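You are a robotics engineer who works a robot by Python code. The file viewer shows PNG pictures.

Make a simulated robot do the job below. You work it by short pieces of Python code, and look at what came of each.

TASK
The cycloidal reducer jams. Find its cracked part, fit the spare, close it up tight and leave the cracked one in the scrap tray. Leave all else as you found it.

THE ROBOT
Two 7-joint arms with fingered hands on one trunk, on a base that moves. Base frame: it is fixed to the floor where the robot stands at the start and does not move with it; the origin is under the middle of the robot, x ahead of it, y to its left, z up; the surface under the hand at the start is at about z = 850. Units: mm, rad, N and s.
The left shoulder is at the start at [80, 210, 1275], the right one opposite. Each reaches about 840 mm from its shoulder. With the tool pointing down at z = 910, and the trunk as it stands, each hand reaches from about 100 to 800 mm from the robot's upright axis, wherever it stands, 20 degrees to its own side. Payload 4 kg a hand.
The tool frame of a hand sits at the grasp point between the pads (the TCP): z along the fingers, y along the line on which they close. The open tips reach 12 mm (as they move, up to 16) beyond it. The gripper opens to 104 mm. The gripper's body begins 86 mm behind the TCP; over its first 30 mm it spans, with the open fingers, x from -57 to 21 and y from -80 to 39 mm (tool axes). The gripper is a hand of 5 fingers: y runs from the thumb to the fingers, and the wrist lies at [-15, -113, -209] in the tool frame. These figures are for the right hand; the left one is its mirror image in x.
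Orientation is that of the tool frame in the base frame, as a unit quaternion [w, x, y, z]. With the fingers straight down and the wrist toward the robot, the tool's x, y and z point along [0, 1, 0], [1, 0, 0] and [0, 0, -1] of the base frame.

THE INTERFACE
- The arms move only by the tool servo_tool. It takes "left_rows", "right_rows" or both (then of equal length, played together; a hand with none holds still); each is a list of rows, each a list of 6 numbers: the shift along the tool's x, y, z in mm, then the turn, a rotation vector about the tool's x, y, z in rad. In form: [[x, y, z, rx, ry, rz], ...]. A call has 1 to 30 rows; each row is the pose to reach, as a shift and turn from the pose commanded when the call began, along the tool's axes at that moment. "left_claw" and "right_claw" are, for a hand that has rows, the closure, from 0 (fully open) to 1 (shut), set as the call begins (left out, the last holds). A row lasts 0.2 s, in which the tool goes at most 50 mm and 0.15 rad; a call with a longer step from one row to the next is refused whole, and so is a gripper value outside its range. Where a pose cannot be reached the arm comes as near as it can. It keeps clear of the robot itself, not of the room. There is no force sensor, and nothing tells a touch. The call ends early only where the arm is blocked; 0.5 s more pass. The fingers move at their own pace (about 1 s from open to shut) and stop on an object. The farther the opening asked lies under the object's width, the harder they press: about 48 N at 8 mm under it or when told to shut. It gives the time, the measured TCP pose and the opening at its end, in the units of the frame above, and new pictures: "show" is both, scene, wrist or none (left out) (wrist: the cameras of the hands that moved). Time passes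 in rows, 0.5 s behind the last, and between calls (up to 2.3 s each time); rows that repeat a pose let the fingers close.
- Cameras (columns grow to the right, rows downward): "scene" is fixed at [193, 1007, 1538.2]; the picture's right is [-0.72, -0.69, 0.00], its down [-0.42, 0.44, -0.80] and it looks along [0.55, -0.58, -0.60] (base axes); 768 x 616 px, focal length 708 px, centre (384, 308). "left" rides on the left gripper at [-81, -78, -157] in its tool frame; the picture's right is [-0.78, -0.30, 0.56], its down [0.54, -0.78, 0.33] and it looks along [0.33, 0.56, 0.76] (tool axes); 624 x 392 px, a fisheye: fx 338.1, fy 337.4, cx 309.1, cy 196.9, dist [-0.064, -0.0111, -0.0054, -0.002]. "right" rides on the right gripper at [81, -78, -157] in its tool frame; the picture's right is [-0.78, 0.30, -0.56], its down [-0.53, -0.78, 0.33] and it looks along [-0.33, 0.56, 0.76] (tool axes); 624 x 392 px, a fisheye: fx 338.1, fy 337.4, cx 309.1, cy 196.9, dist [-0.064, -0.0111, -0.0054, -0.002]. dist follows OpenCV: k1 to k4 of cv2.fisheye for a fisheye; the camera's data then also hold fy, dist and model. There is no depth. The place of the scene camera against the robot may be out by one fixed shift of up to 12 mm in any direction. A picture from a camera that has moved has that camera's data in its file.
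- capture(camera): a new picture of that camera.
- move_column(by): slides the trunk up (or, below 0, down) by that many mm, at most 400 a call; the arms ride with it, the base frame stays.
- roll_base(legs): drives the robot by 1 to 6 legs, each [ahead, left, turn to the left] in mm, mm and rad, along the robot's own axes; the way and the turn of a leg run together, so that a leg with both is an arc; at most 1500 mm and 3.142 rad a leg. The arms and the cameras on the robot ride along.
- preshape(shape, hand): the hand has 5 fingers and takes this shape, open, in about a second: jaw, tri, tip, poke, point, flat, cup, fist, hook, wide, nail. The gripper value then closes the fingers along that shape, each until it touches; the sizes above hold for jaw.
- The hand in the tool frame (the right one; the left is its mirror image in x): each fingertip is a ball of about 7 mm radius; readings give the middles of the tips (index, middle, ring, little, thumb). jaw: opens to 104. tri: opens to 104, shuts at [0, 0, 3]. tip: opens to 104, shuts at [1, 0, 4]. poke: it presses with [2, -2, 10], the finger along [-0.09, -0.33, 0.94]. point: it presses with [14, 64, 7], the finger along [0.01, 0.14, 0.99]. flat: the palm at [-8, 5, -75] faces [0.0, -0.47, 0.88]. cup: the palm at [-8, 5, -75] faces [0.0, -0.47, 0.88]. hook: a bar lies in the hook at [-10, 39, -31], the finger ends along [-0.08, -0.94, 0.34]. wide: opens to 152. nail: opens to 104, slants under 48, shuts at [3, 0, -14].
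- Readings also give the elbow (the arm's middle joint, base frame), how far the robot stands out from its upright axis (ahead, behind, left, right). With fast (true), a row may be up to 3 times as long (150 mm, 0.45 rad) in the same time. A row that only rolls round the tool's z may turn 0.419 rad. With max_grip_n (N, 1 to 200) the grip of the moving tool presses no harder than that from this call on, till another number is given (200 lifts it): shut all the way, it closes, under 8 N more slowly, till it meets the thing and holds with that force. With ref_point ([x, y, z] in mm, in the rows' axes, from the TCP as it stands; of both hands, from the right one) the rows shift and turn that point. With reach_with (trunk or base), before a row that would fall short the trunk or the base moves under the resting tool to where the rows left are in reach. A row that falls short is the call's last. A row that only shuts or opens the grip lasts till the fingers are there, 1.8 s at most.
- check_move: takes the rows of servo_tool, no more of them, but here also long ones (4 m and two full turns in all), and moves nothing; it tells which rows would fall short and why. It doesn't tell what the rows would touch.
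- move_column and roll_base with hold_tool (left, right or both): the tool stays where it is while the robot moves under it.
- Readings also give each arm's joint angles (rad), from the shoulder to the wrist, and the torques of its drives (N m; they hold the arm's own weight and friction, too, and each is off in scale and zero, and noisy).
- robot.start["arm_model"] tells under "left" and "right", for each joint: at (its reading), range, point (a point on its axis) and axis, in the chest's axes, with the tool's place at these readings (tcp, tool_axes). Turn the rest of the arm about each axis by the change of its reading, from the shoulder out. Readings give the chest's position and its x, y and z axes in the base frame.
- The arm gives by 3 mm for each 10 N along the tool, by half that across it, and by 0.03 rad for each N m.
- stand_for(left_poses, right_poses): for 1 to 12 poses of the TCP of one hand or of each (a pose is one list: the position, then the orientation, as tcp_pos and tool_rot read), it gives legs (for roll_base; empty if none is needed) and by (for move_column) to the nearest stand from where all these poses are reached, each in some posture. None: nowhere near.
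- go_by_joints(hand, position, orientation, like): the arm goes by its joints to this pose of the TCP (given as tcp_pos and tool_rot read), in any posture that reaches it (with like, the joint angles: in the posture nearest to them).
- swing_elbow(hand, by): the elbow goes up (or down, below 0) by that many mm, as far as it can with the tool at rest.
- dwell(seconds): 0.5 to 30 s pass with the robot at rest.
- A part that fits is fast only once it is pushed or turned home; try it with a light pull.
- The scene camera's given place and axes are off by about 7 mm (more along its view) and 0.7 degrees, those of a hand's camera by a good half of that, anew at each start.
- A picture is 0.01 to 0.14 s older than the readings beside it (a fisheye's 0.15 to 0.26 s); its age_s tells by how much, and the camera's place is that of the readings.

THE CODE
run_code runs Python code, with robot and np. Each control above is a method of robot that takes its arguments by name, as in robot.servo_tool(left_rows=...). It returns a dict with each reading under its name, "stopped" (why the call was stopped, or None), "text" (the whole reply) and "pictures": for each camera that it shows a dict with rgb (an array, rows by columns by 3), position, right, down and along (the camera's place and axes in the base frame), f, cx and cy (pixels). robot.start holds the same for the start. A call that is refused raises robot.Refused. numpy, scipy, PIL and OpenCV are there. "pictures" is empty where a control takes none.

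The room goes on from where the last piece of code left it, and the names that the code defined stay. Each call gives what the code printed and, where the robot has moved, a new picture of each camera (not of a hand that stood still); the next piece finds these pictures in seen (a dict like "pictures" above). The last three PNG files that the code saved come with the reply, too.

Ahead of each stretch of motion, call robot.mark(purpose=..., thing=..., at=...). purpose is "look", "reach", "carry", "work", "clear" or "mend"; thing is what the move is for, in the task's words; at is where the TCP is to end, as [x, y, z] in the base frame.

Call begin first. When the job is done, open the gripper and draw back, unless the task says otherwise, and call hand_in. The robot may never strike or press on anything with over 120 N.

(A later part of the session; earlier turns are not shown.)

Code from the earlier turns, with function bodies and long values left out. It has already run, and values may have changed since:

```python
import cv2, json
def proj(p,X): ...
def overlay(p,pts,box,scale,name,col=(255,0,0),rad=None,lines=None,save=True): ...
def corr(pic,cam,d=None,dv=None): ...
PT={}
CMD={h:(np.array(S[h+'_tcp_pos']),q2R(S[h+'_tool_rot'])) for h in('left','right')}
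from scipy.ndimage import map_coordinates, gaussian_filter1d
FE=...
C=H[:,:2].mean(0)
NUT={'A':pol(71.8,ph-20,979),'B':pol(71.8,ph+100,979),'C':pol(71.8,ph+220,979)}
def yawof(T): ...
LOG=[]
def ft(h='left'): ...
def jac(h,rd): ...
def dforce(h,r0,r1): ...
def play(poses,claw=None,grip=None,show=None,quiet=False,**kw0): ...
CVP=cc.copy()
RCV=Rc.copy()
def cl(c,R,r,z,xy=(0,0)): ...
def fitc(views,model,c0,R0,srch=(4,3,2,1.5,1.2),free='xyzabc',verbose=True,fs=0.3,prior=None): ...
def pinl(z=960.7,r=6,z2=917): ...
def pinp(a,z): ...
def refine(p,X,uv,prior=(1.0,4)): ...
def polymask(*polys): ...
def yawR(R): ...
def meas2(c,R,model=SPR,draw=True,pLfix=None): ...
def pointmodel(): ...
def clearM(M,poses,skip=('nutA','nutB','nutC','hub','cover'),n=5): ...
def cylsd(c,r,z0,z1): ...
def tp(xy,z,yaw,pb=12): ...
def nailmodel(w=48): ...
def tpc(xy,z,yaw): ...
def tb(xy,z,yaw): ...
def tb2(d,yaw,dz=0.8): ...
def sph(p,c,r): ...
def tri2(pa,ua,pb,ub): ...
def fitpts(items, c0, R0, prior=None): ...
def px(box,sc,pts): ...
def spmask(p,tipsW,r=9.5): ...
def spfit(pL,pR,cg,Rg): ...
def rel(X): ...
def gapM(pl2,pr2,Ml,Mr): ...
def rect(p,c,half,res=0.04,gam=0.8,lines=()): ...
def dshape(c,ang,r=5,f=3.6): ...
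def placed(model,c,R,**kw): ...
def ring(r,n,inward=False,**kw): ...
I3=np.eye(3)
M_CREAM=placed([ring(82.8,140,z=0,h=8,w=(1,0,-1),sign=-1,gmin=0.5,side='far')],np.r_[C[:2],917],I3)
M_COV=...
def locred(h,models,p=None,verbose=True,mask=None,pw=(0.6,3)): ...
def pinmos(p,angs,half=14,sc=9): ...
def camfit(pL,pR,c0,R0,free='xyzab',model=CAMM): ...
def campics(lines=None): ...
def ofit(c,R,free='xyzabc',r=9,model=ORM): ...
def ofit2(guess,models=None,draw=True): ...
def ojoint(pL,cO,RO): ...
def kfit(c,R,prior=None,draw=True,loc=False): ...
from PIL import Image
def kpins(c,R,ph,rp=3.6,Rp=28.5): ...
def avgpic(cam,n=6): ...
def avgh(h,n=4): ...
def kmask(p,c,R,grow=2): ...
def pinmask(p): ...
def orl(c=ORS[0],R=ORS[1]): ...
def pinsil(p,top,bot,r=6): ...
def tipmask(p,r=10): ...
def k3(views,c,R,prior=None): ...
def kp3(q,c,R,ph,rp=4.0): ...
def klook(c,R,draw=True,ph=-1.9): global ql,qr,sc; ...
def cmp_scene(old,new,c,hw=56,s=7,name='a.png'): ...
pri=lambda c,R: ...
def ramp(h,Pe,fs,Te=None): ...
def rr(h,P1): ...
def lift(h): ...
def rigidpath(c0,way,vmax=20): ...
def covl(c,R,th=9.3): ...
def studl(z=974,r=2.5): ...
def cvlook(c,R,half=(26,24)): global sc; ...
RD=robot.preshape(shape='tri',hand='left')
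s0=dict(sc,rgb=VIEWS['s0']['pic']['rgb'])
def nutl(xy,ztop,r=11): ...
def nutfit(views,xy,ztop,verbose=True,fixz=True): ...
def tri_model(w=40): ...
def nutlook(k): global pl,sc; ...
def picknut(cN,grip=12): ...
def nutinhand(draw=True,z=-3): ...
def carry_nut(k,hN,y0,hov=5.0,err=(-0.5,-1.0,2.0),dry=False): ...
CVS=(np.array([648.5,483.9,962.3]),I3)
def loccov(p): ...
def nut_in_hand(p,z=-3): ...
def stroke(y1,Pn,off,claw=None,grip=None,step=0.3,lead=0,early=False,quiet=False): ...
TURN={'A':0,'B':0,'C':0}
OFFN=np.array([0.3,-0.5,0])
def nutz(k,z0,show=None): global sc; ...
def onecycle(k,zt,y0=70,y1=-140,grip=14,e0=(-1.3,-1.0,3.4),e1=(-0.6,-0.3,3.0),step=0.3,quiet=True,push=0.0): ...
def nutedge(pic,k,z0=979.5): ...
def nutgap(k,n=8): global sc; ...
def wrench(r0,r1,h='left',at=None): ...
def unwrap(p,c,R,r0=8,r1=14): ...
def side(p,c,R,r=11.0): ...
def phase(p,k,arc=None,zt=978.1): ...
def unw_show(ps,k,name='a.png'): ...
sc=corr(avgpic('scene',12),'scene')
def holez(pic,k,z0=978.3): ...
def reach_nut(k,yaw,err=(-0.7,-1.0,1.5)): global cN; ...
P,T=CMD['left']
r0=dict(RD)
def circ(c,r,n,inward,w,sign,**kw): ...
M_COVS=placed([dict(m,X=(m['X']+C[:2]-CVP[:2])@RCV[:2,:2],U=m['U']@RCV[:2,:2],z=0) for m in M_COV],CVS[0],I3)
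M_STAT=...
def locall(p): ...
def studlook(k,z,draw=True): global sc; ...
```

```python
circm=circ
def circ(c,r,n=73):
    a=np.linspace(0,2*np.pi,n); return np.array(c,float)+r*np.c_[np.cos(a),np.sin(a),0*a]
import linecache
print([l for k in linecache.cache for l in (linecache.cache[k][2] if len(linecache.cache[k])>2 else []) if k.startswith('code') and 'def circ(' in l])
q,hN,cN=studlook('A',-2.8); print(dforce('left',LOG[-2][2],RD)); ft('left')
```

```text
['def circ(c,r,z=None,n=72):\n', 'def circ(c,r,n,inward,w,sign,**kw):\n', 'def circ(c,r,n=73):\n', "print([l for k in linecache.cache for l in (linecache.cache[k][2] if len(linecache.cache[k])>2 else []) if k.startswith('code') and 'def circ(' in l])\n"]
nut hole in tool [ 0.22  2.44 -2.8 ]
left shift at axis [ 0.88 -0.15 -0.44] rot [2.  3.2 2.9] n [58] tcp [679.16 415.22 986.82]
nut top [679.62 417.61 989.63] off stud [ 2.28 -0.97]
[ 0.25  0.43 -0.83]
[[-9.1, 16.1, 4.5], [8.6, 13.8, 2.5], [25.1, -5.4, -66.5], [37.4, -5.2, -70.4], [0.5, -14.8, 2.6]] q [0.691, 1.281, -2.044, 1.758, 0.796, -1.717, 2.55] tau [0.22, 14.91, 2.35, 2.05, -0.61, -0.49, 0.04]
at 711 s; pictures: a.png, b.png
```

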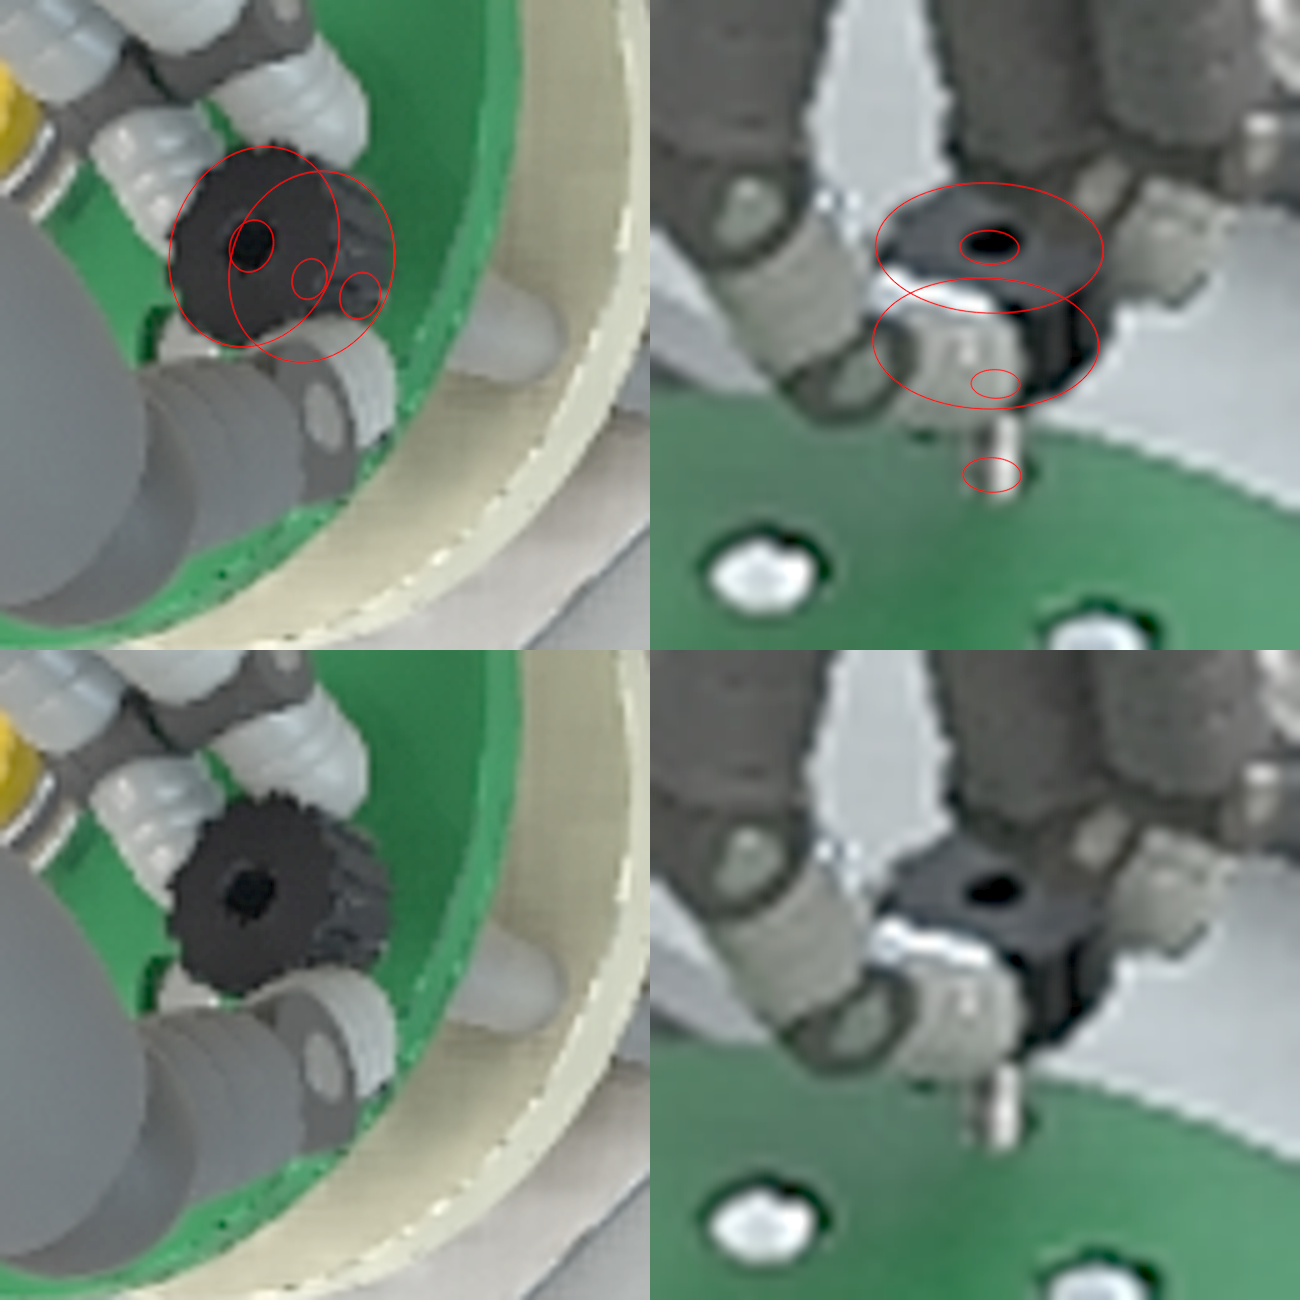

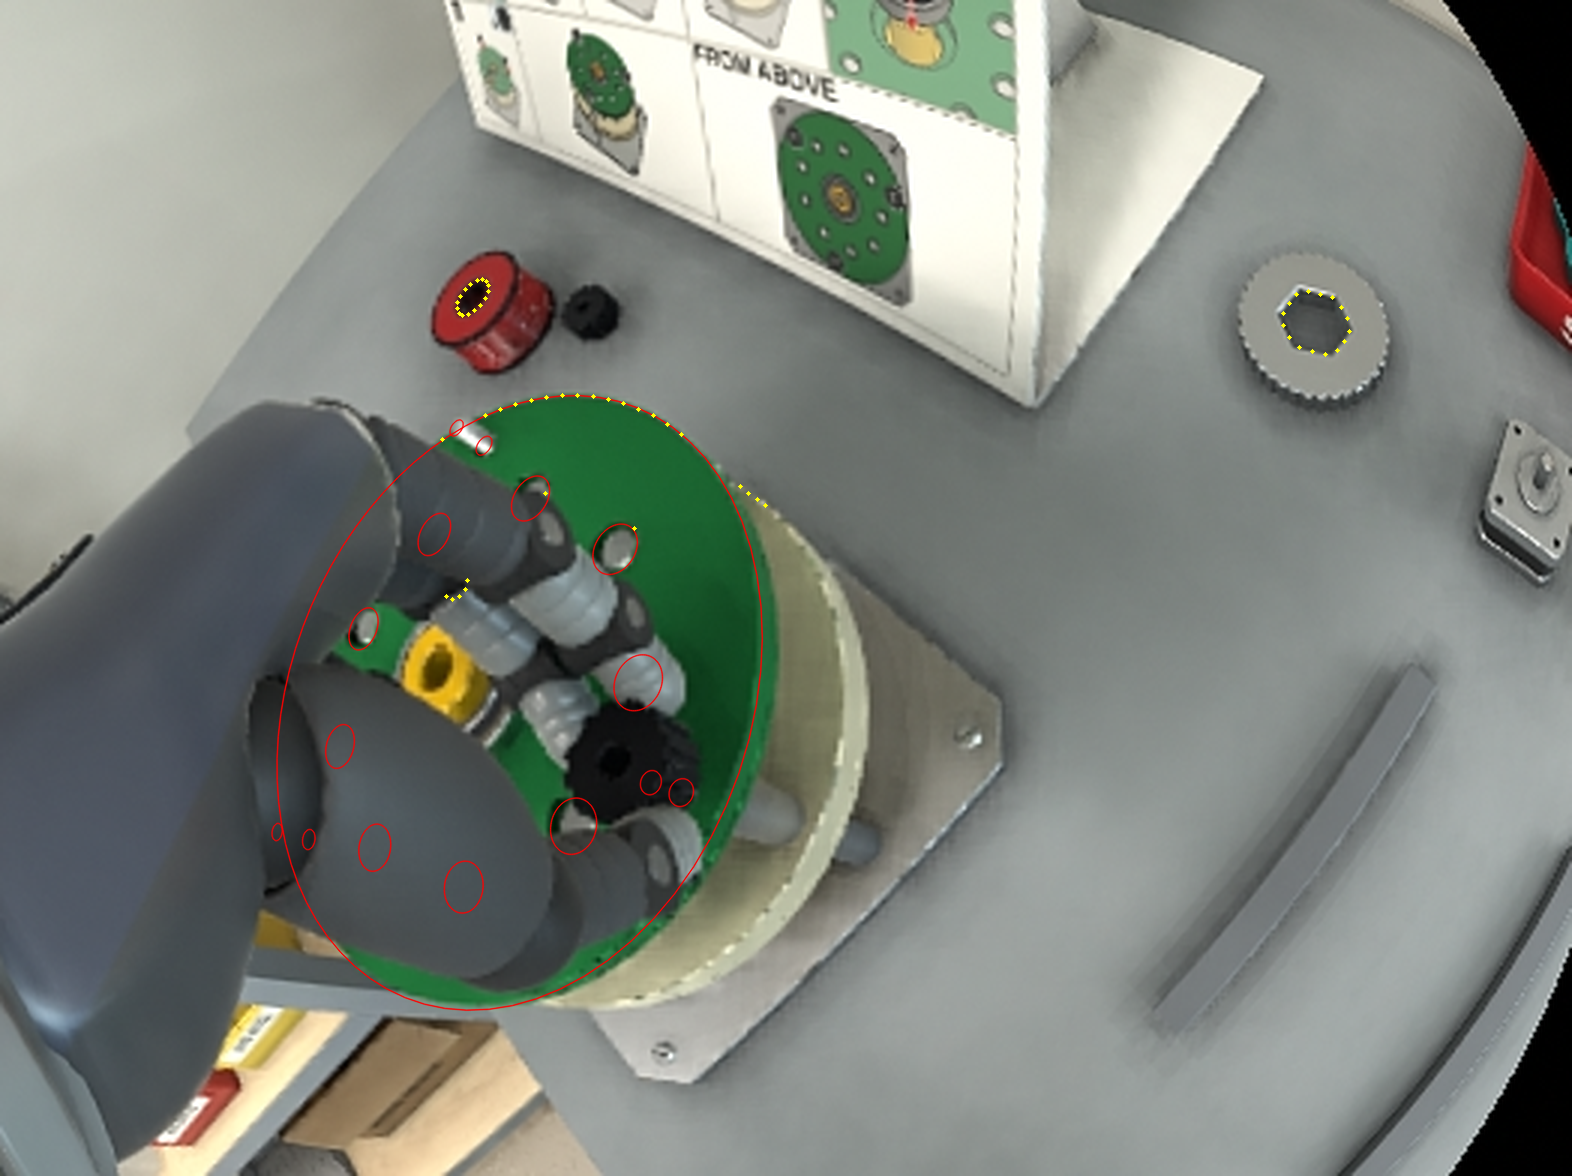

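```python
for k in list(linecache.cache):
    if k.startswith('code') and len(linecache.cache[k])>2:
        ls=linecache.cache[k][2]
        for i,l in enumerate(ls):
            if l.startswith('def circ(c,r,z=None'):
                j=i+1
                while ls[j].startswith(' '): j+=1
                src=''.join(ls[i:j]); print(src); exec(src,globals())
P,T=CMD['left']
r=play({'left':[(P+np.array(d),T) for d in((-0.6,0.4,0),(-1.2,0.8,-0.5),(-1.2,0.8,-1.5),(-1.2,0.8,-2.5),(-1.2,0.8,-2.5))]})
print('F',dforce('left',r0,RD).round(1))
q,hN,cN=studlook('A',-2.8,draw=False)
```

```text
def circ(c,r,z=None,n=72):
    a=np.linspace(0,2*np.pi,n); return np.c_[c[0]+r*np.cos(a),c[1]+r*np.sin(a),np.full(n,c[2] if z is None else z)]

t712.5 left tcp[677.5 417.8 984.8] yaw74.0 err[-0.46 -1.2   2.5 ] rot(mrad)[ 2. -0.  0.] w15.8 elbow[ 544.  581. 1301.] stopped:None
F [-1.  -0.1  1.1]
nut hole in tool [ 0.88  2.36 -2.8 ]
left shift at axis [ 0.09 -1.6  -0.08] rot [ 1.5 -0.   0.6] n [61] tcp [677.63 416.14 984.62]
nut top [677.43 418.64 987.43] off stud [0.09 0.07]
at 712 s; pictures: scene, left, a.png
```

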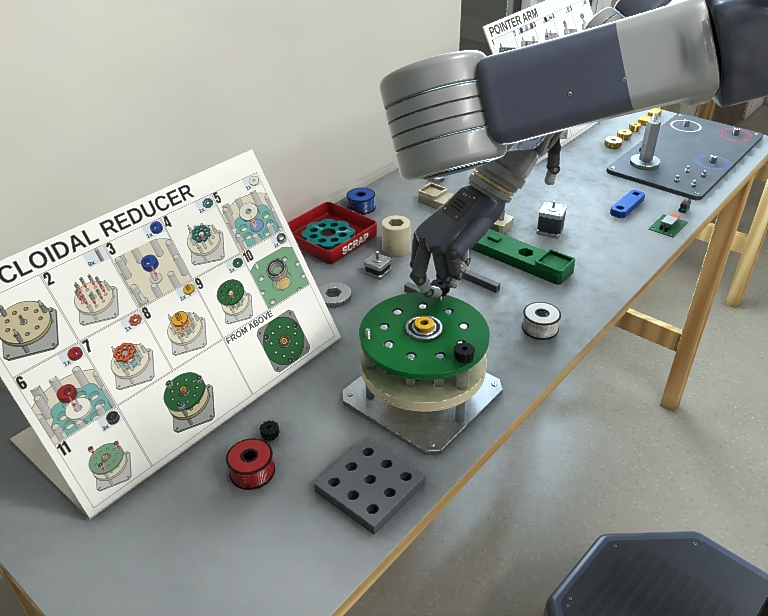

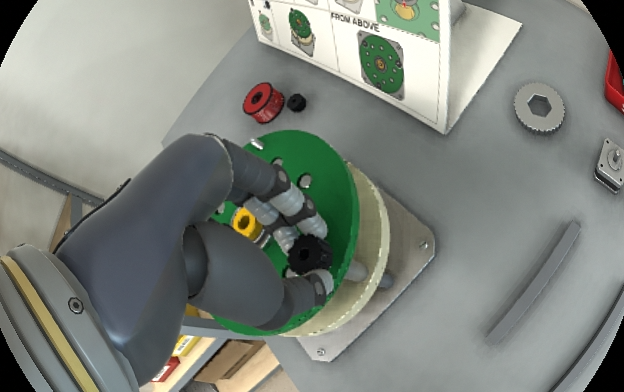

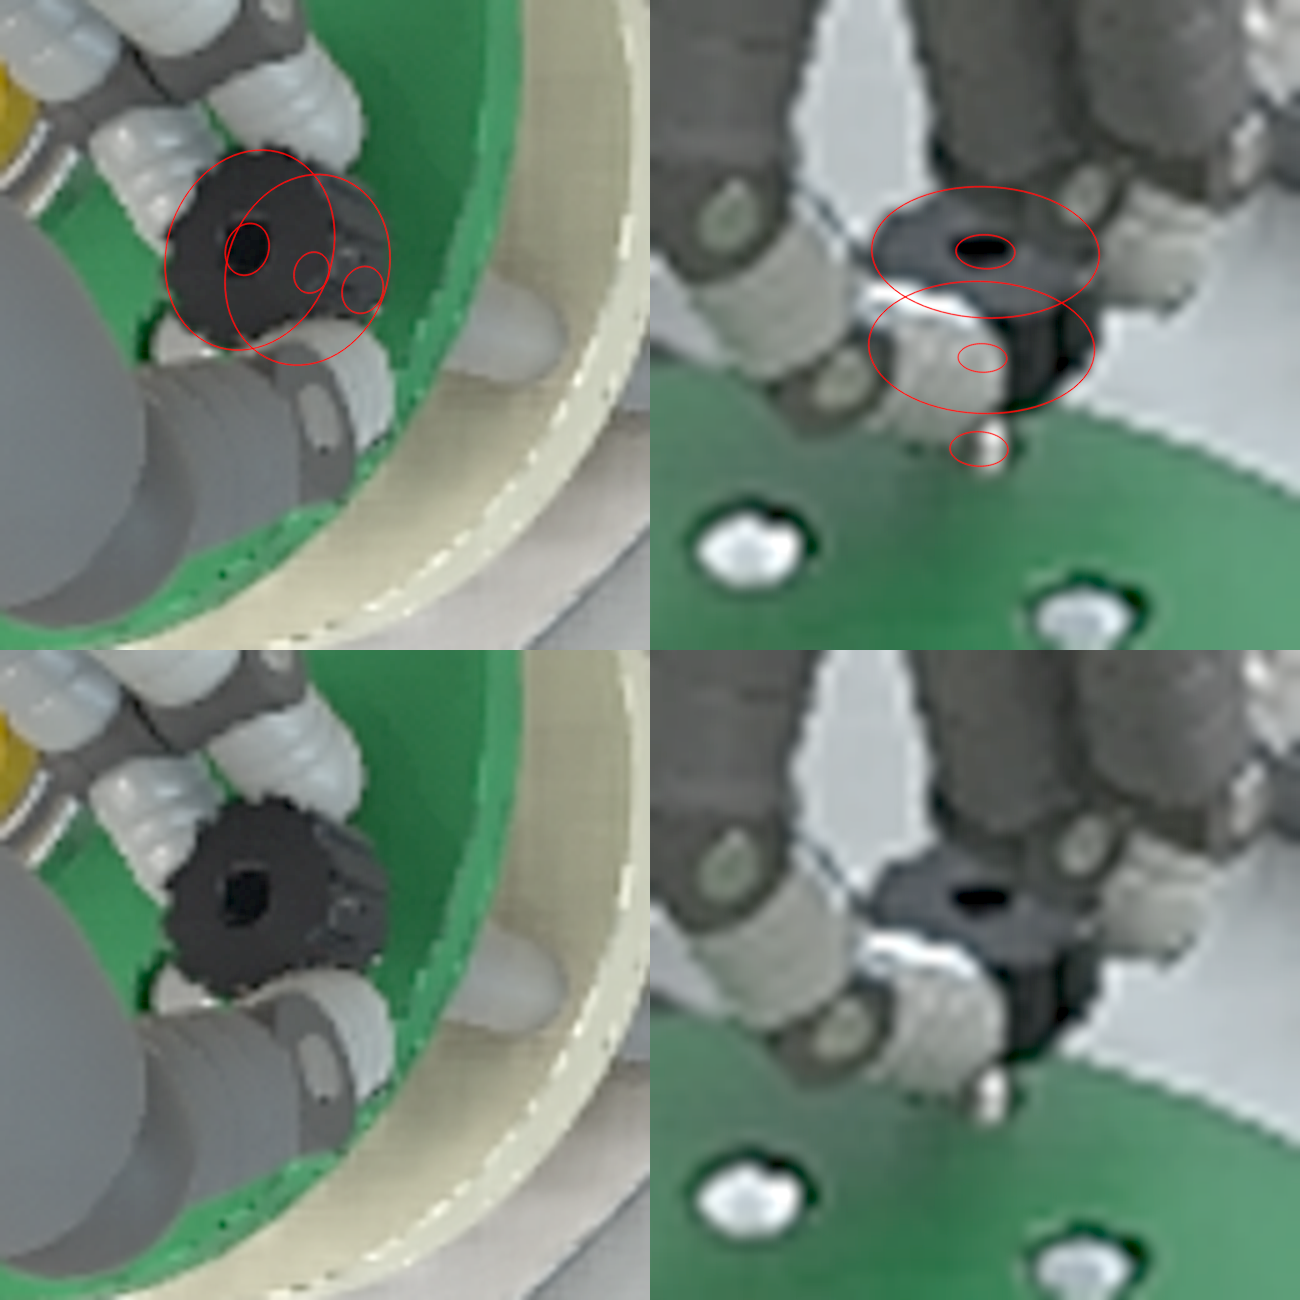

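```python
P,T=CMD['left']; r0=dict(RD)
r=play({'left':[(P+np.array(d),T) for d in((0,0,-1.7),(0,0,-3.6),(0,0,-5.2),(0,0,-6.2))]})
print('F',dforce('left',r0,RD).round(1))
q,hN,cN=studlook('A',-3.0,draw=False)
if np.linalg.norm(cN[:2]-NUT['A'][:2])<1.2 and cN[2]<983.8:
    robot.mark(purpose='work',thing='nut',at=[677.3,418.6,976])
    r=stroke(-136,np.r_[NUT['A'][:2]+[1.0,0.5],976.3],(0.8,2.0,0),step=0.28); TURN['A']+=210/360
    q,hN,cN=studlook('A',-3.0,draw=False); z=nutz('A',982)
```

```text
t713.5 left tcp[677.6 416.  980.1] yaw74.0 err[-0.36 -3.    4.  ] rot(mrad)[ 2. -2.  0.] w15.8 elbow[ 546.  579. 1301.] stopped:None
F [-1.3  0.7 -1.9]
nut hole in tool [ 0.86  1.93 -3.  ]
left shift at axis [-0.19  0.57 -0.31] rot [1.1 1.7 0.6] n [60] tcp [677.54 416.53 979.66]
nut top [677.24 418.61 982.67] off stud [-0.1   0.03]
t716.9 left tcp[678.  420.2 978.7] yaw-135.8 err[-1.22 -0.84  2.4 ] rot(mrad)[2. 4. 4.] w15.0 elbow[ 551.  590. 1372.] stopped:None
[[-8.7, 13.6, 4.1], [8.6, 13.8, 2.5], [25.1, -5.4, -66.5], [37.4, -5.2, -70.4], [0.7, -16.3, 2.1]] q [0.717, 1.501, -2.241, 1.14, -0.726, 1.304, 0.857] tau [-0.54, 18.69, 2.17, 0.64, 1.07, 0.45, 0.06]
nut hole in tool [ 1.51  2.71 -3.  ]
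left shift at axis [ 0.14 -0.17  0.33] rot [ 8.4 -2.3 18.5] n [135] tcp [679.22 420.19 978.56]
nut top [678.38 417.17 981.53] off stud [ 1.04 -1.4 ]
A turns 0.58 top z 982.24 miss px 0.07
at 717 s; pictures: scene, left, a.png
```

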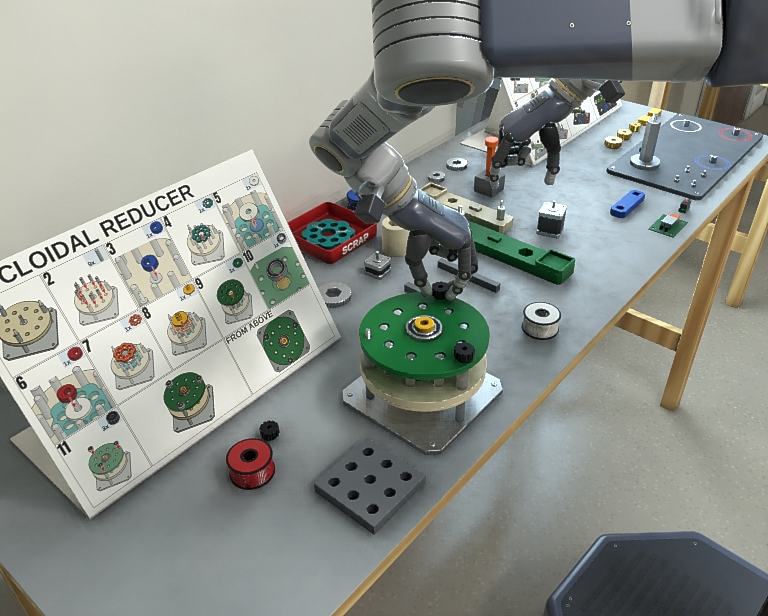

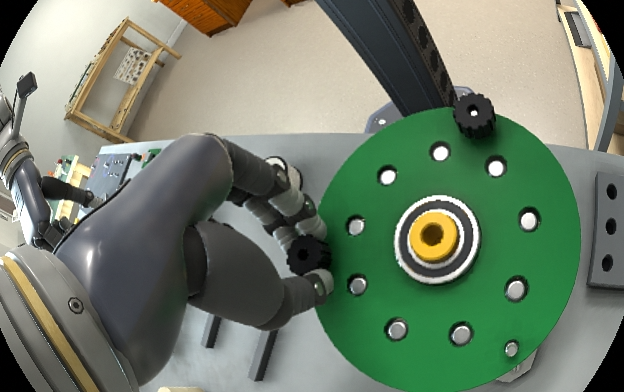

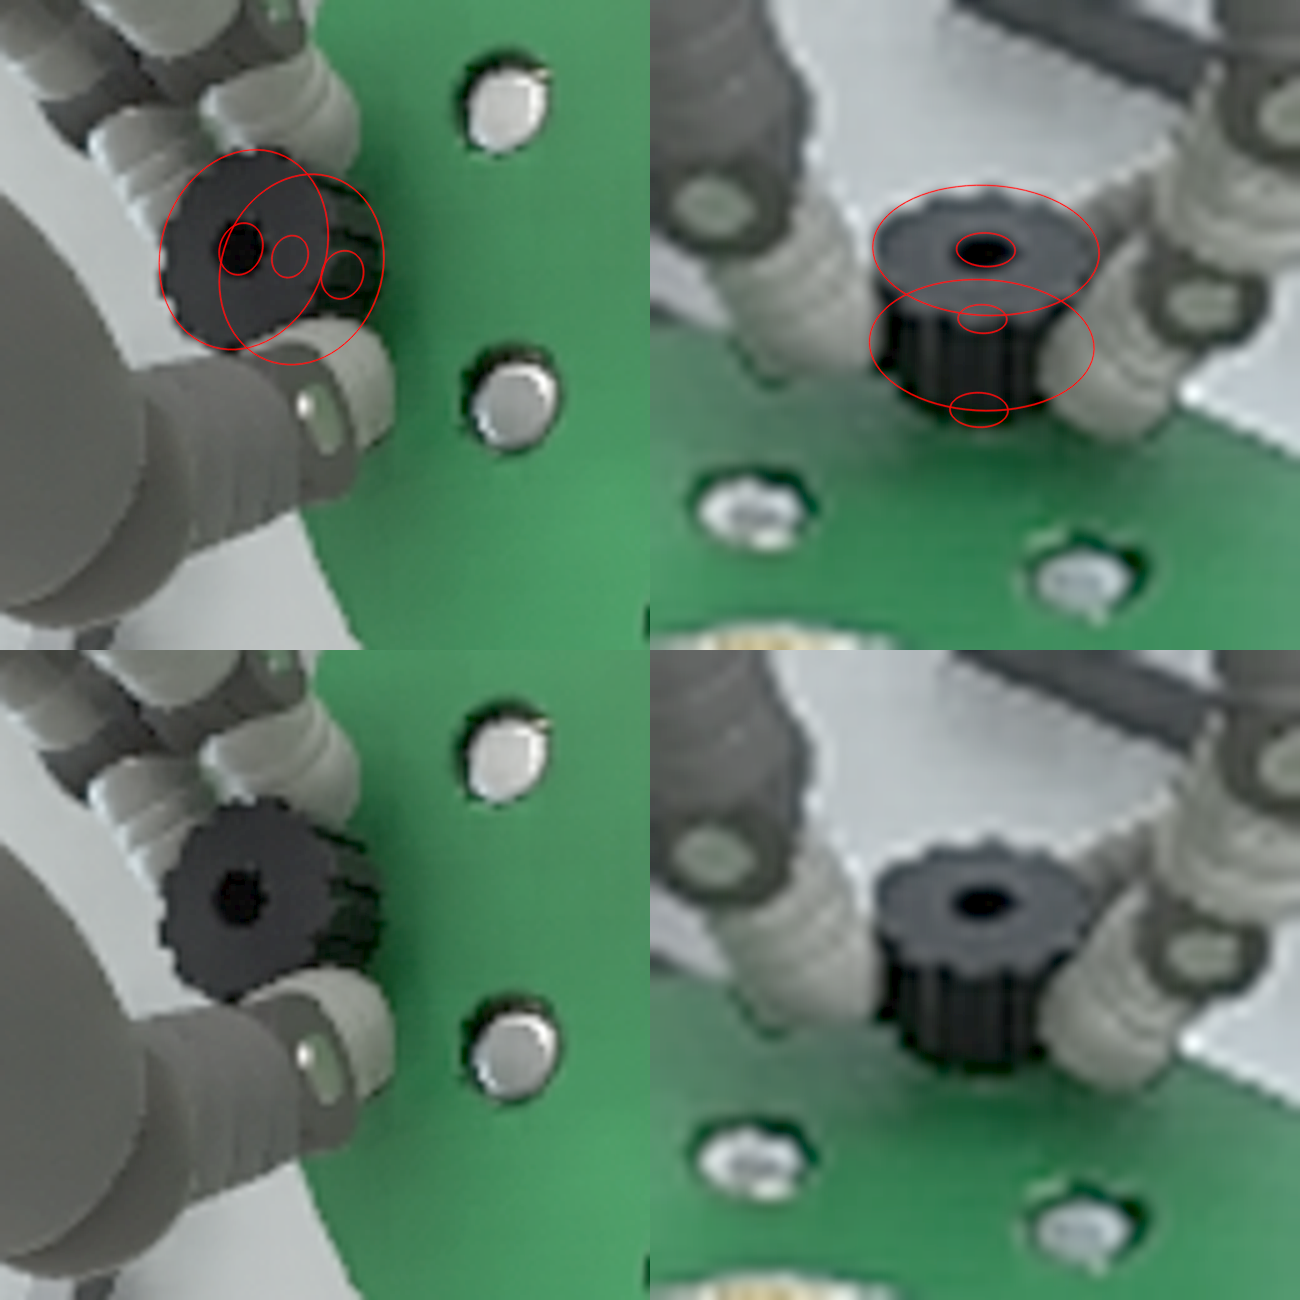

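```python
EA=dict(y0=74,y1=-136,e0=(-0.6,-1.8,2.8),e1=(-0.6,-0.8,2.2))
zt=982.0
for i in range(6):
    r=onecycle('A',zt,push=0.4 if i==0 else 0,**EA); zt-=0.56
    z1=nutz('A',z-0.55); g=nutgap('A',4); tips=np.array(r['left_fingertips'])
    ok=(0.3<z-z1<0.85 or i>=4) and abs(tips[4,0])<3.5 and r['left_width']>11; z=z1
    if not ok: print('unexpected'); break
cmp_scene(s0,sc,np.r_[NUT['A'][:2],972],hw=22,s=13,name='a.png')
```

```text
t 725.0 open at [678.8 420.  978.7] end [677.6 418.7 977.7] yaw -135.9 w 16.6 tips [[-9.2, 14.0, 4.7], [8.4, 13.9, 3.4], [0.2, -17.6, 2.9]] tau [1.76, 0.87, 0.09] q6 1.293
A turns 1.17 top z 981.68 miss px 0.14
A turns 1.17 over old height [2.69 3.15 0.61] mean 2.15
t 731.9 open at [674.8 418.2 978.2] end [677.1 418.8 979.6] yaw -136.2 w 17.6 tips [[-9.0, 13.1, 3.8], [10.2, 14.7, 2.9], [-0.3, -17.0, 2.9]] tau [1.95, 0.69, 0.06] q6 1.307
A turns 1.75 top z 980.98 miss px 0.08
A turns 1.75 over old height [ 1.85  2.79 -0.29] mean 1.45
t 739.5 open at [677.9 418.9 977.2] end [674.6 420.5 977.6] yaw -136.3 w 17.0 tips [[-8.6, 11.5, 4.2], [8.0, 15.0, 4.2], [0.3, -16.7, 1.7]] tau [1.15, 0.24, -0.12] q6 1.309
A turns 2.33 top z 980.56 miss px 0.08
A turns 2.33 over old height [ 1.74  2.12 -0.1 ] mean 1.25
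t 746.4 open at [677.7 418.8 977.7] end [675.8 420.  976.5] yaw -135.9 w 16.9 tips [[-8.4, 13.4, 4.6], [9.9, 13.6, 2.4], [0.0, -17.3, 3.4]] tau [1.6, 0.62, -0.08] q6 1.312
A turns 2.92 top z 980.26 miss px 0.07
A turns 2.92 over old height [1.42 1.48 0.38] mean 1.09
unexpected
at 746 s; pictures: scene, a.png
```

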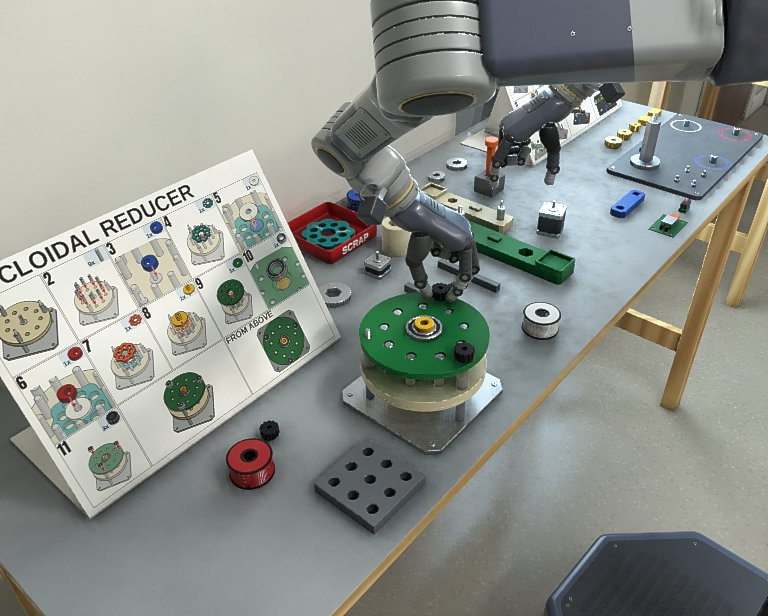

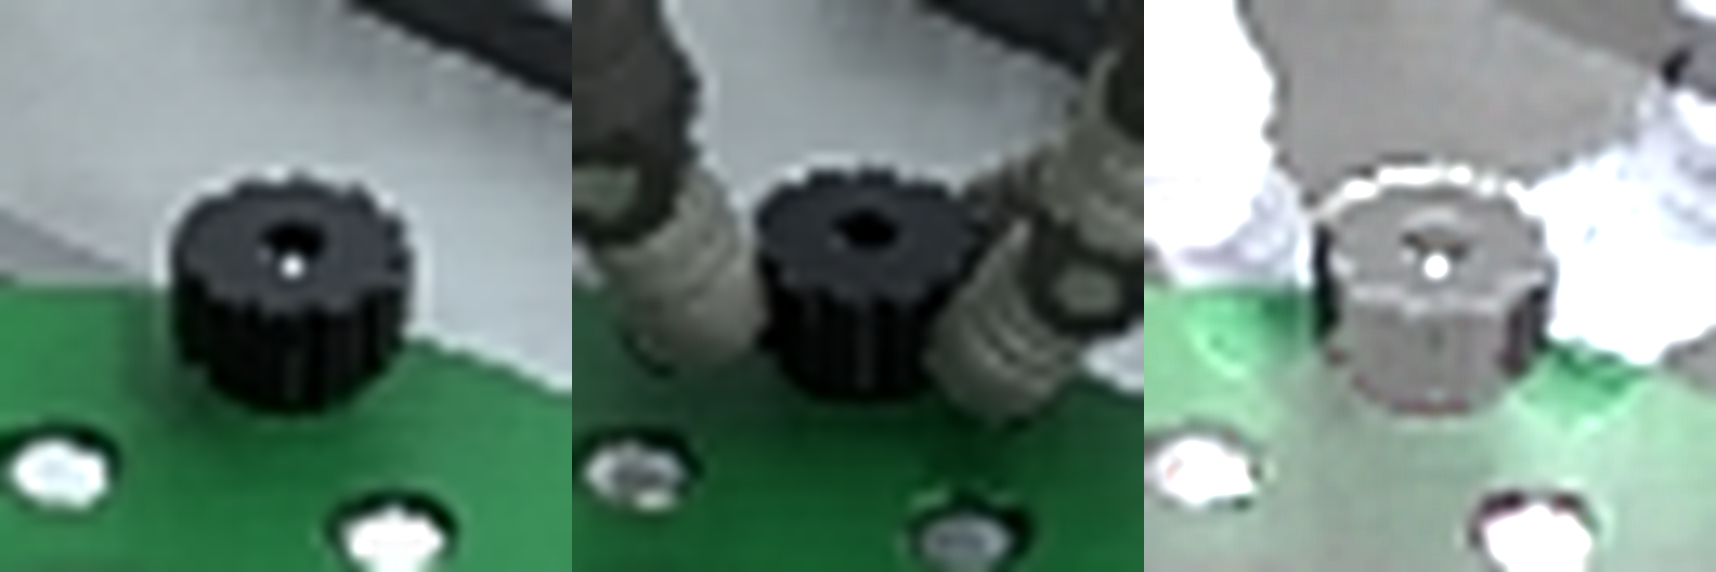

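```python
for i in range(3):
    r=onecycle('A',max(zt,979.0),**EA); zt-=0.56
    z1=nutz('A',z-0.55); g=nutgap('A',6); tips=np.array(r['left_fingertips']); print(holez(sc,'A'),phase(sc,'A'))
    ok=abs(tips[4,0])<3.5 and r['left_width']>11; z=z1
    if not ok: print('fingers crept'); break
scb=sc
cmp_scene(s0,sc,np.r_[NUT['A'][:2],972],hw=22,s=13,name='a.png')
```

```text
t 753.4 open at [677.4 419.1 976.7] end [676.5 419.1 975.4] yaw -135.9 w 14.1 tips [[-10.1, 10.6, 4.9], [7.6, 15.2, 3.3], [-0.9, -16.8, 3.6]] tau [1.34, 0.4, -0.03] q6 1.314
A turns 3.50 top z 979.40 miss px 0.12
A turns 3.50 over old height [0.28 1.13 2.06] mean 1.16
[440.05 287.74] (np.float64(0.1), np.float64(2.37))
t 760.3 open at [678.2 419.9 975. ] end [676.8 420.3 976.8] yaw -136.3 w 17.6 tips [[-8.5, 12.9, 2.2], [9.0, 15.3, 3.3], [-0.3, -16.4, 3.0]] tau [1.67, 0.37, -0.08] q6 1.312
A turns 4.08 top z 978.94 miss px 0.12
A turns 4.08 over old height [ 0.1   0.61 -1.  ] mean -0.10
[440.03 288.  ] (np.float64(27.3), np.float64(2.93))
t 767.3 open at [677.7 418.5 975.8] end [672.  421.7 975.7] yaw -135.9 w 13.2 tips [[-7.9, 11.1, 3.3], [9.3, 14.6, 4.5], [-6.0, -12.8, 2.5]] tau [1.6, -0.47, -0.51] q6 1.311
A turns 4.67 top z 978.96 miss px 0.21
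A turns 4.67 over old height [ 0.06  0.78 -0.71] mean 0.04
[439.94 287.99] (np.float64(23.4), np.float64(3.09))
fingers crept
at 767 s; pictures: scene, left, a.png
```

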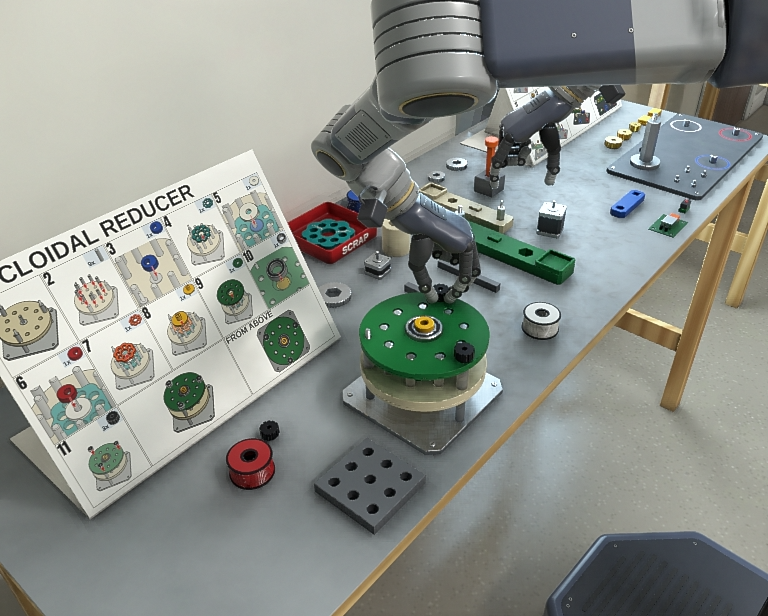

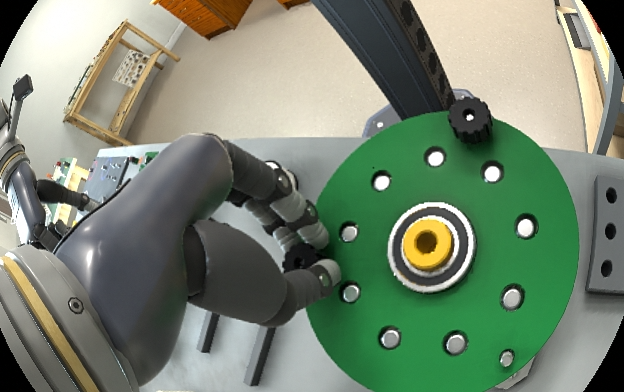

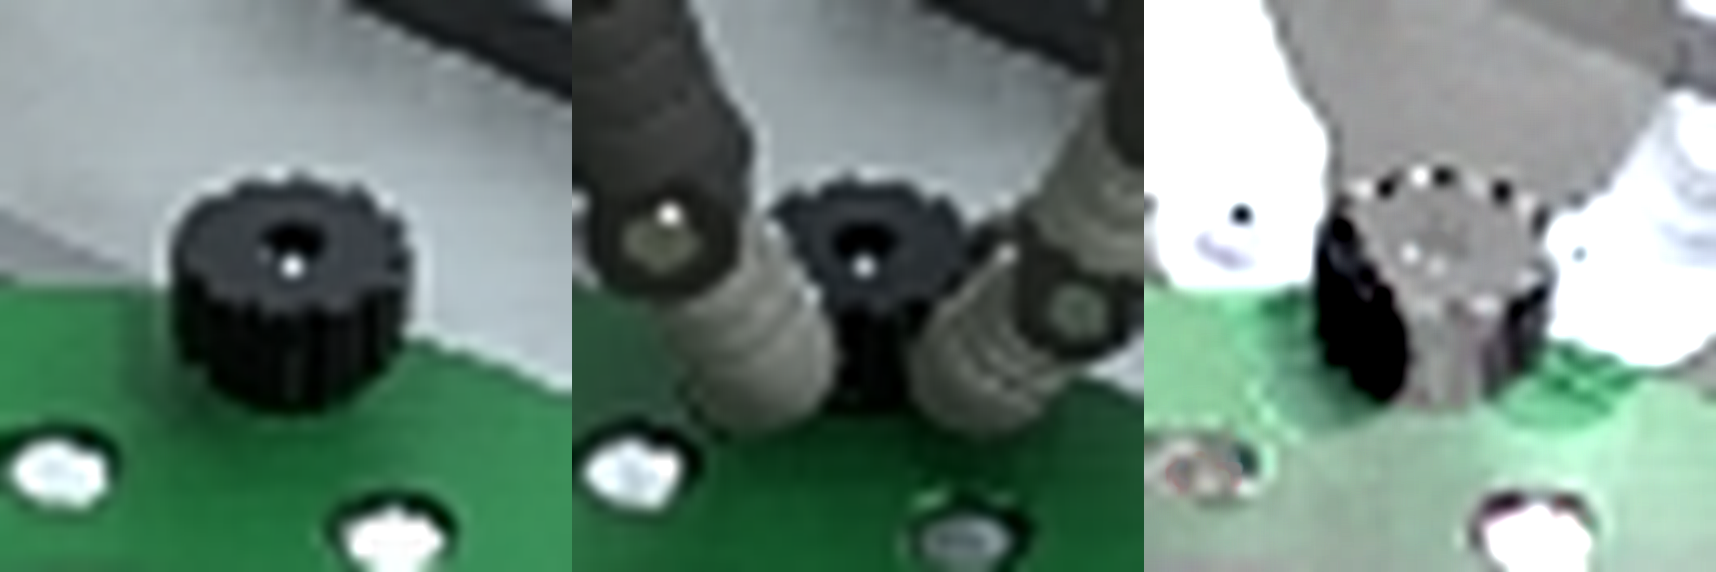

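```python
def farphase(p,k,half=45):
    c=np.r_[NUT[k][:2],978.1]; o=np.array(p['position'])[:2]-c[:2]; a0=np.degrees(np.arctan2(o[1],o[0]))+180
    U=unwrap(p,c,I3,9.3,11.8).mean(0); U=U-gaussian_filter1d(U,12,mode='wrap'); a=np.arange(360.)
    d=(a-a0+180)%360-180; w=np.clip((half-np.abs(d))/15,0,1); z=(U*w*np.exp(12j*np.radians(a))).sum()/w.sum(); return round(float(np.degrees(np.angle(z))/12%30),1),round(float(abs(z)),2)
print('before',farphase(scb,'A'))
stroke(-70,np.r_[NUT['A'][:2],975.1]-(-0.6,-0.8,2.4),OFFN,claw=0.63,step=0.3,lead=3); rA=dict(RD)
r=stroke(-130,np.r_[NUT['A'][:2],975.0]-(-0.6,-0.8,2.2),OFFN,claw=1.0,grip=25,step=0.15,lead=4)
sc1=corr(avgpic('scene',12),'scene'); print('after',farphase(sc1,'A'),holez(sc1,'A'))
unw_show([scb,sc1],'A'); cmp_scene(scb,sc1,np.r_[NUT['A'][:2],972],hw=22,s=13,name='b.png')
```

```text
before (8.3, 6.59)
t769.7 left tcp[676.6 417.1 975.9] yaw-70.1 err[-1.23 -1.7   3.2 ] rot(mrad)[ 2.  2. -1.] w40.2 elbow[ 468.  651. 1388.] stopped:None
[[-7.9, 26.9, 2.1], [8.9, 25.8, 3.9], [25.0, -7.5, -55.6], [36.0, -8.2, -61.3], [0.1, -27.1, 2.2]] q [1.07, 1.546, -2.316, 1.557, -0.634, 0.508, 1.637] tau [-0.08, 16.14, 3.08, 0.97, 0.59, 0.11, -0.02]
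t772.7 left tcp[677.5 416.5 973.8] yaw-129.9 err[ 0.11 -2.69  1.  ] rot(mrad)[1. 2. 2.] w13.8 elbow[ 539.  599. 1361.] stopped:None
[[-8.6, 12.2, 4.5], [9.2, 7.6, 2.0], [25.1, -5.5, -65.3], [36.5, -6.3, -70.1], [-6.7, -16.1, 1.8]] q [0.763, 1.463, -2.203, 1.159, -0.761, 1.257, 0.946] tau [-0.11, 18.67, 2.34, 0.78, 0.64, 1.22, -0.13]
after (7.9, 5.32) [440. 288.]
at 773 s; pictures: scene, left, a.png, b.png
```

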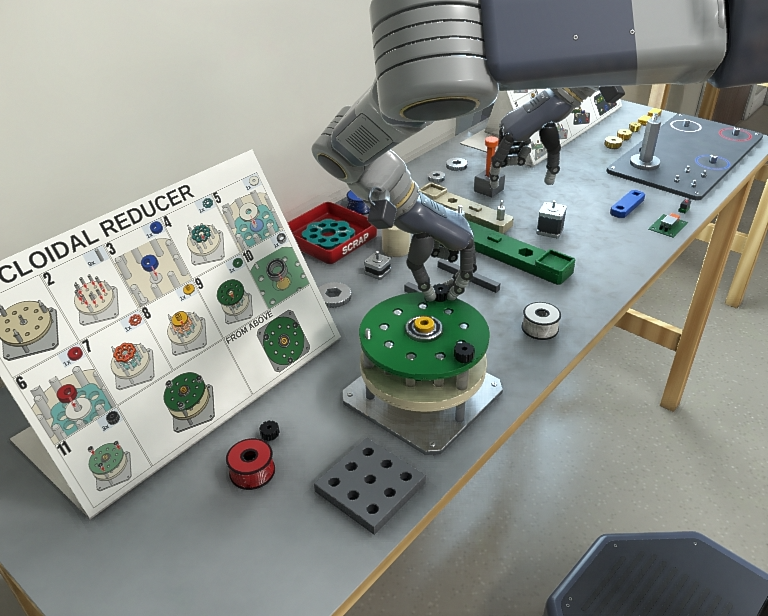

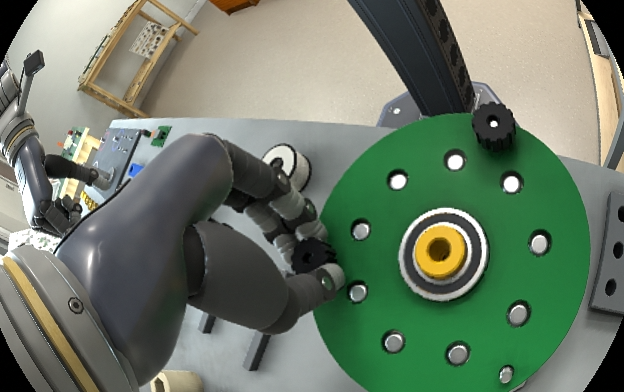

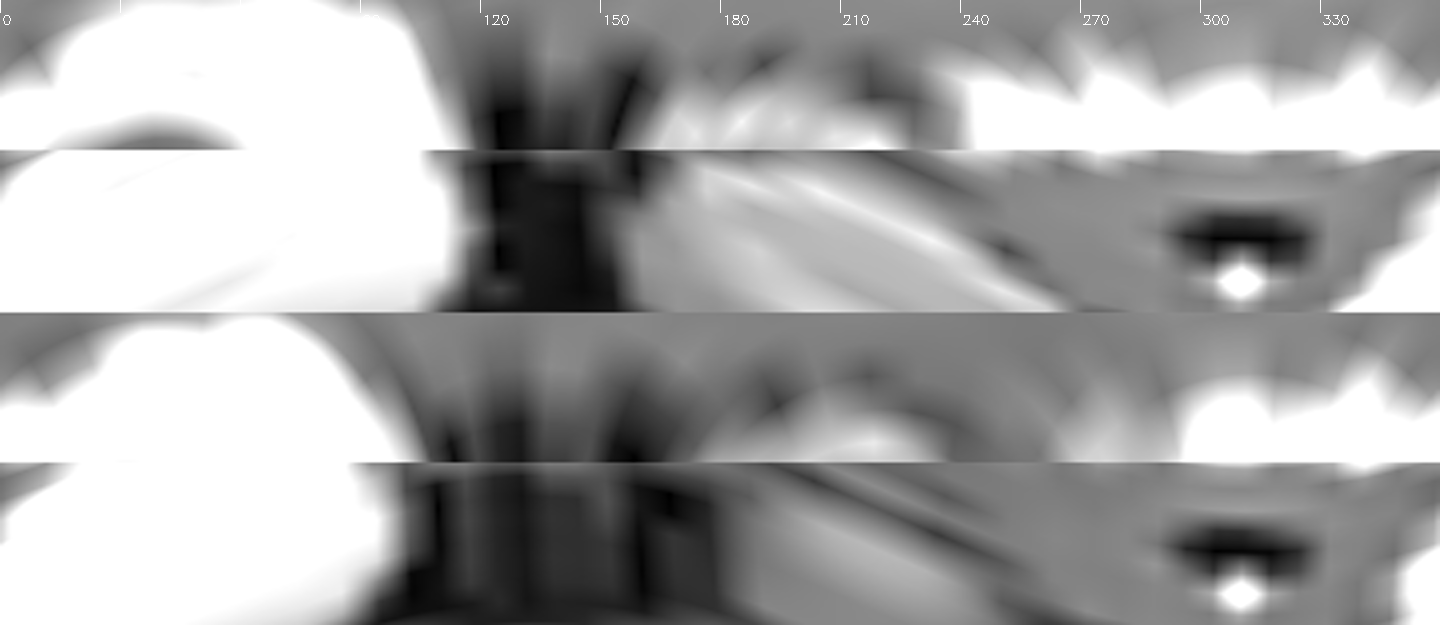

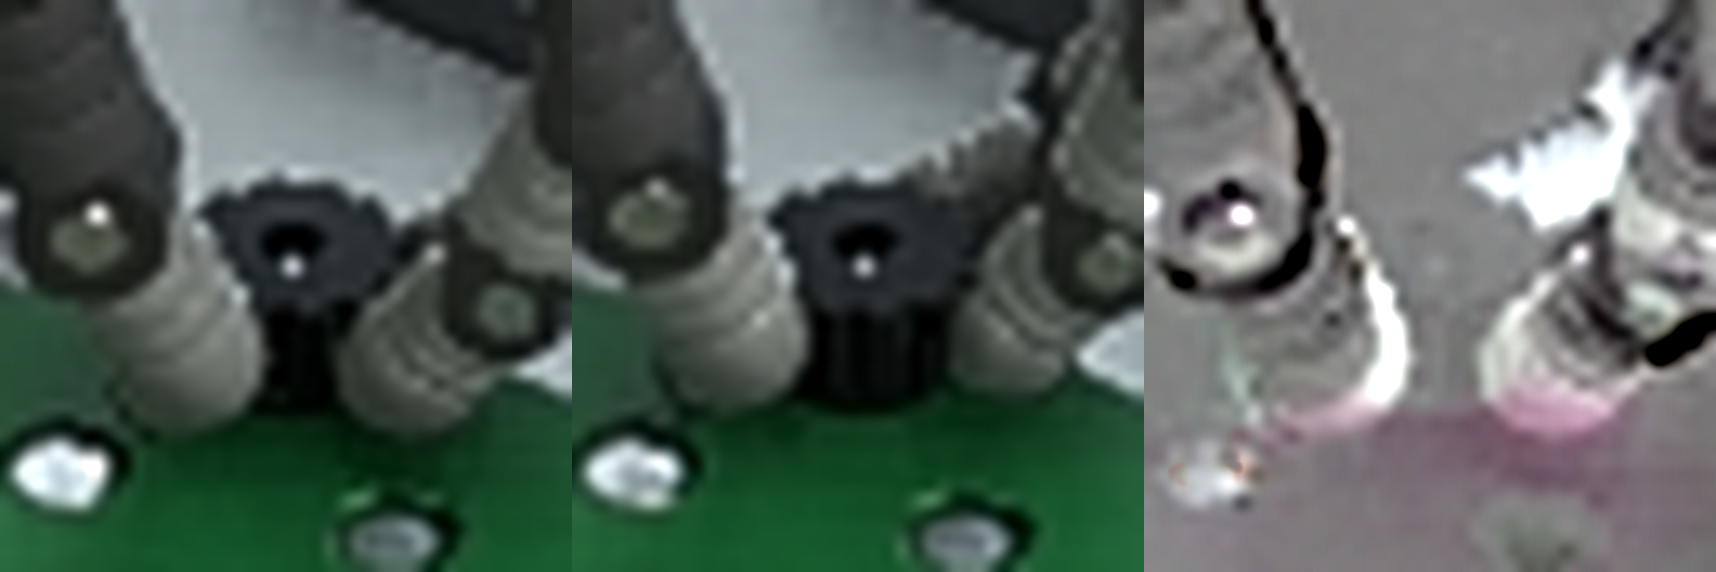

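```python
print('A start',farphase(s0,'A'),phase(s0,'A'),'now',farphase(sc1,'A'),phase(sc1,'A'))
print('C start',farphase(s0,'C'),phase(s0,'C'),'now',farphase(sc1,'C'),phase(sc1,'C'))
print('B start',phase(s0,'B'))
# torques at the end of each stroke on nut A: free-running ones are the reference
ends=[r for h,c,r in LOG[-24:] if abs(yawof(c[1])+136)<1]
ref=np.mean([r['left_joint torques'] for r in ends[:-1]],0); print(len(ends),ref.round(2),np.std([r['left_joint torques'] for r in ends[:-1]],0).round(2))
for r in ends+[RD]:
    J=jac('left',r); w=1/np.array([.4,.45,.3,.3,.1,.1,.08]); d=np.array(r['left_joint torques'])-ref
    f=np.linalg.lstsq(J.T*w[:,None],d*w,rcond=None)[0]; rv=(np.r_[NUT['A'][:2],972]-r['left_tcp_pos'])/1000
    A=J.T[:,[0,1,2,5]]; f4=np.linalg.lstsq(A*w[:,None],d*w,rcond=None)[0]
    print(r['t'],f.round(2),'tz %.2f'%(f[5]-np.cross(rv,f[:3])[2]),'|',f4.round(2),'tz %.2f'%(f4[3]-np.cross(rv,f4[:3])[2]))
```

```text
A start (18.8, 5.6) (np.float64(19.0), np.float64(3.64)) now (7.9, 5.32) (np.float64(5.9), np.float64(3.99))
C start (20.7, 7.48) (np.float64(17.2), np.float64(3.24)) now (0.0, 4.46) (np.float64(28.3), np.float64(1.77))
B start (np.float64(19.2), np.float64(1.71))
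8 [-0.78 20.1   3.33  0.5   1.51  0.52 -0.01] [0.32 0.89 0.54 0.5  0.3  0.2  0.08]
716.9 [-1.3   0.3  -3.92  0.12 -0.03  0.02] tz 0.03 | [-1.23  0.64 -4.12  0.04] tz 0.05
725.0 [-3.37 -0.46  1.25  0.   -0.43  0.2 ] tz 0.20 | [-1.79 -0.64  0.48  0.07] tz 0.07
731.9 [ 1.67 -1.36 -0.34 -0.12  0.65 -0.08] tz -0.08 | [-0.71 -1.42  0.96  0.08] tz 0.09
739.5 [ 4.04  0.83 -2.78 -0.12  0.74 -0.27] tz -0.28 | [ 1.34  0.79 -1.3  -0.08] tz -0.09
746.4 [ 1.06  0.82  0.91 -0.2   0.23 -0.06] tz -0.07 | [ 0.28  0.33  1.56 -0.04] tz -0.05
753.4 [-1.25  0.65  3.3   0.21 -0.72  0.13] tz 0.13 | [ 1.34  0.96  1.76 -0.04] tz -0.04
760.3 [-0.5  -0.67  1.4   0.08 -0.35  0.04] tz 0.05 | [ 0.76 -0.59  0.68 -0.04] tz -0.04
767.3 [ 2.06 -0.24  1.46 -0.21 -0.73 -0.03] tz -0.04 | [ 4.87 -1.17  0.37 -0.31] tz -0.32
772.7 [-1.67  1.73 -2.11  0.12  0.22 -0.43] tz -0.44 | [-2.54  2.17 -1.88 -0.33] tz -0.34
at 773 s; pictures: none, as the robot has not moved
```

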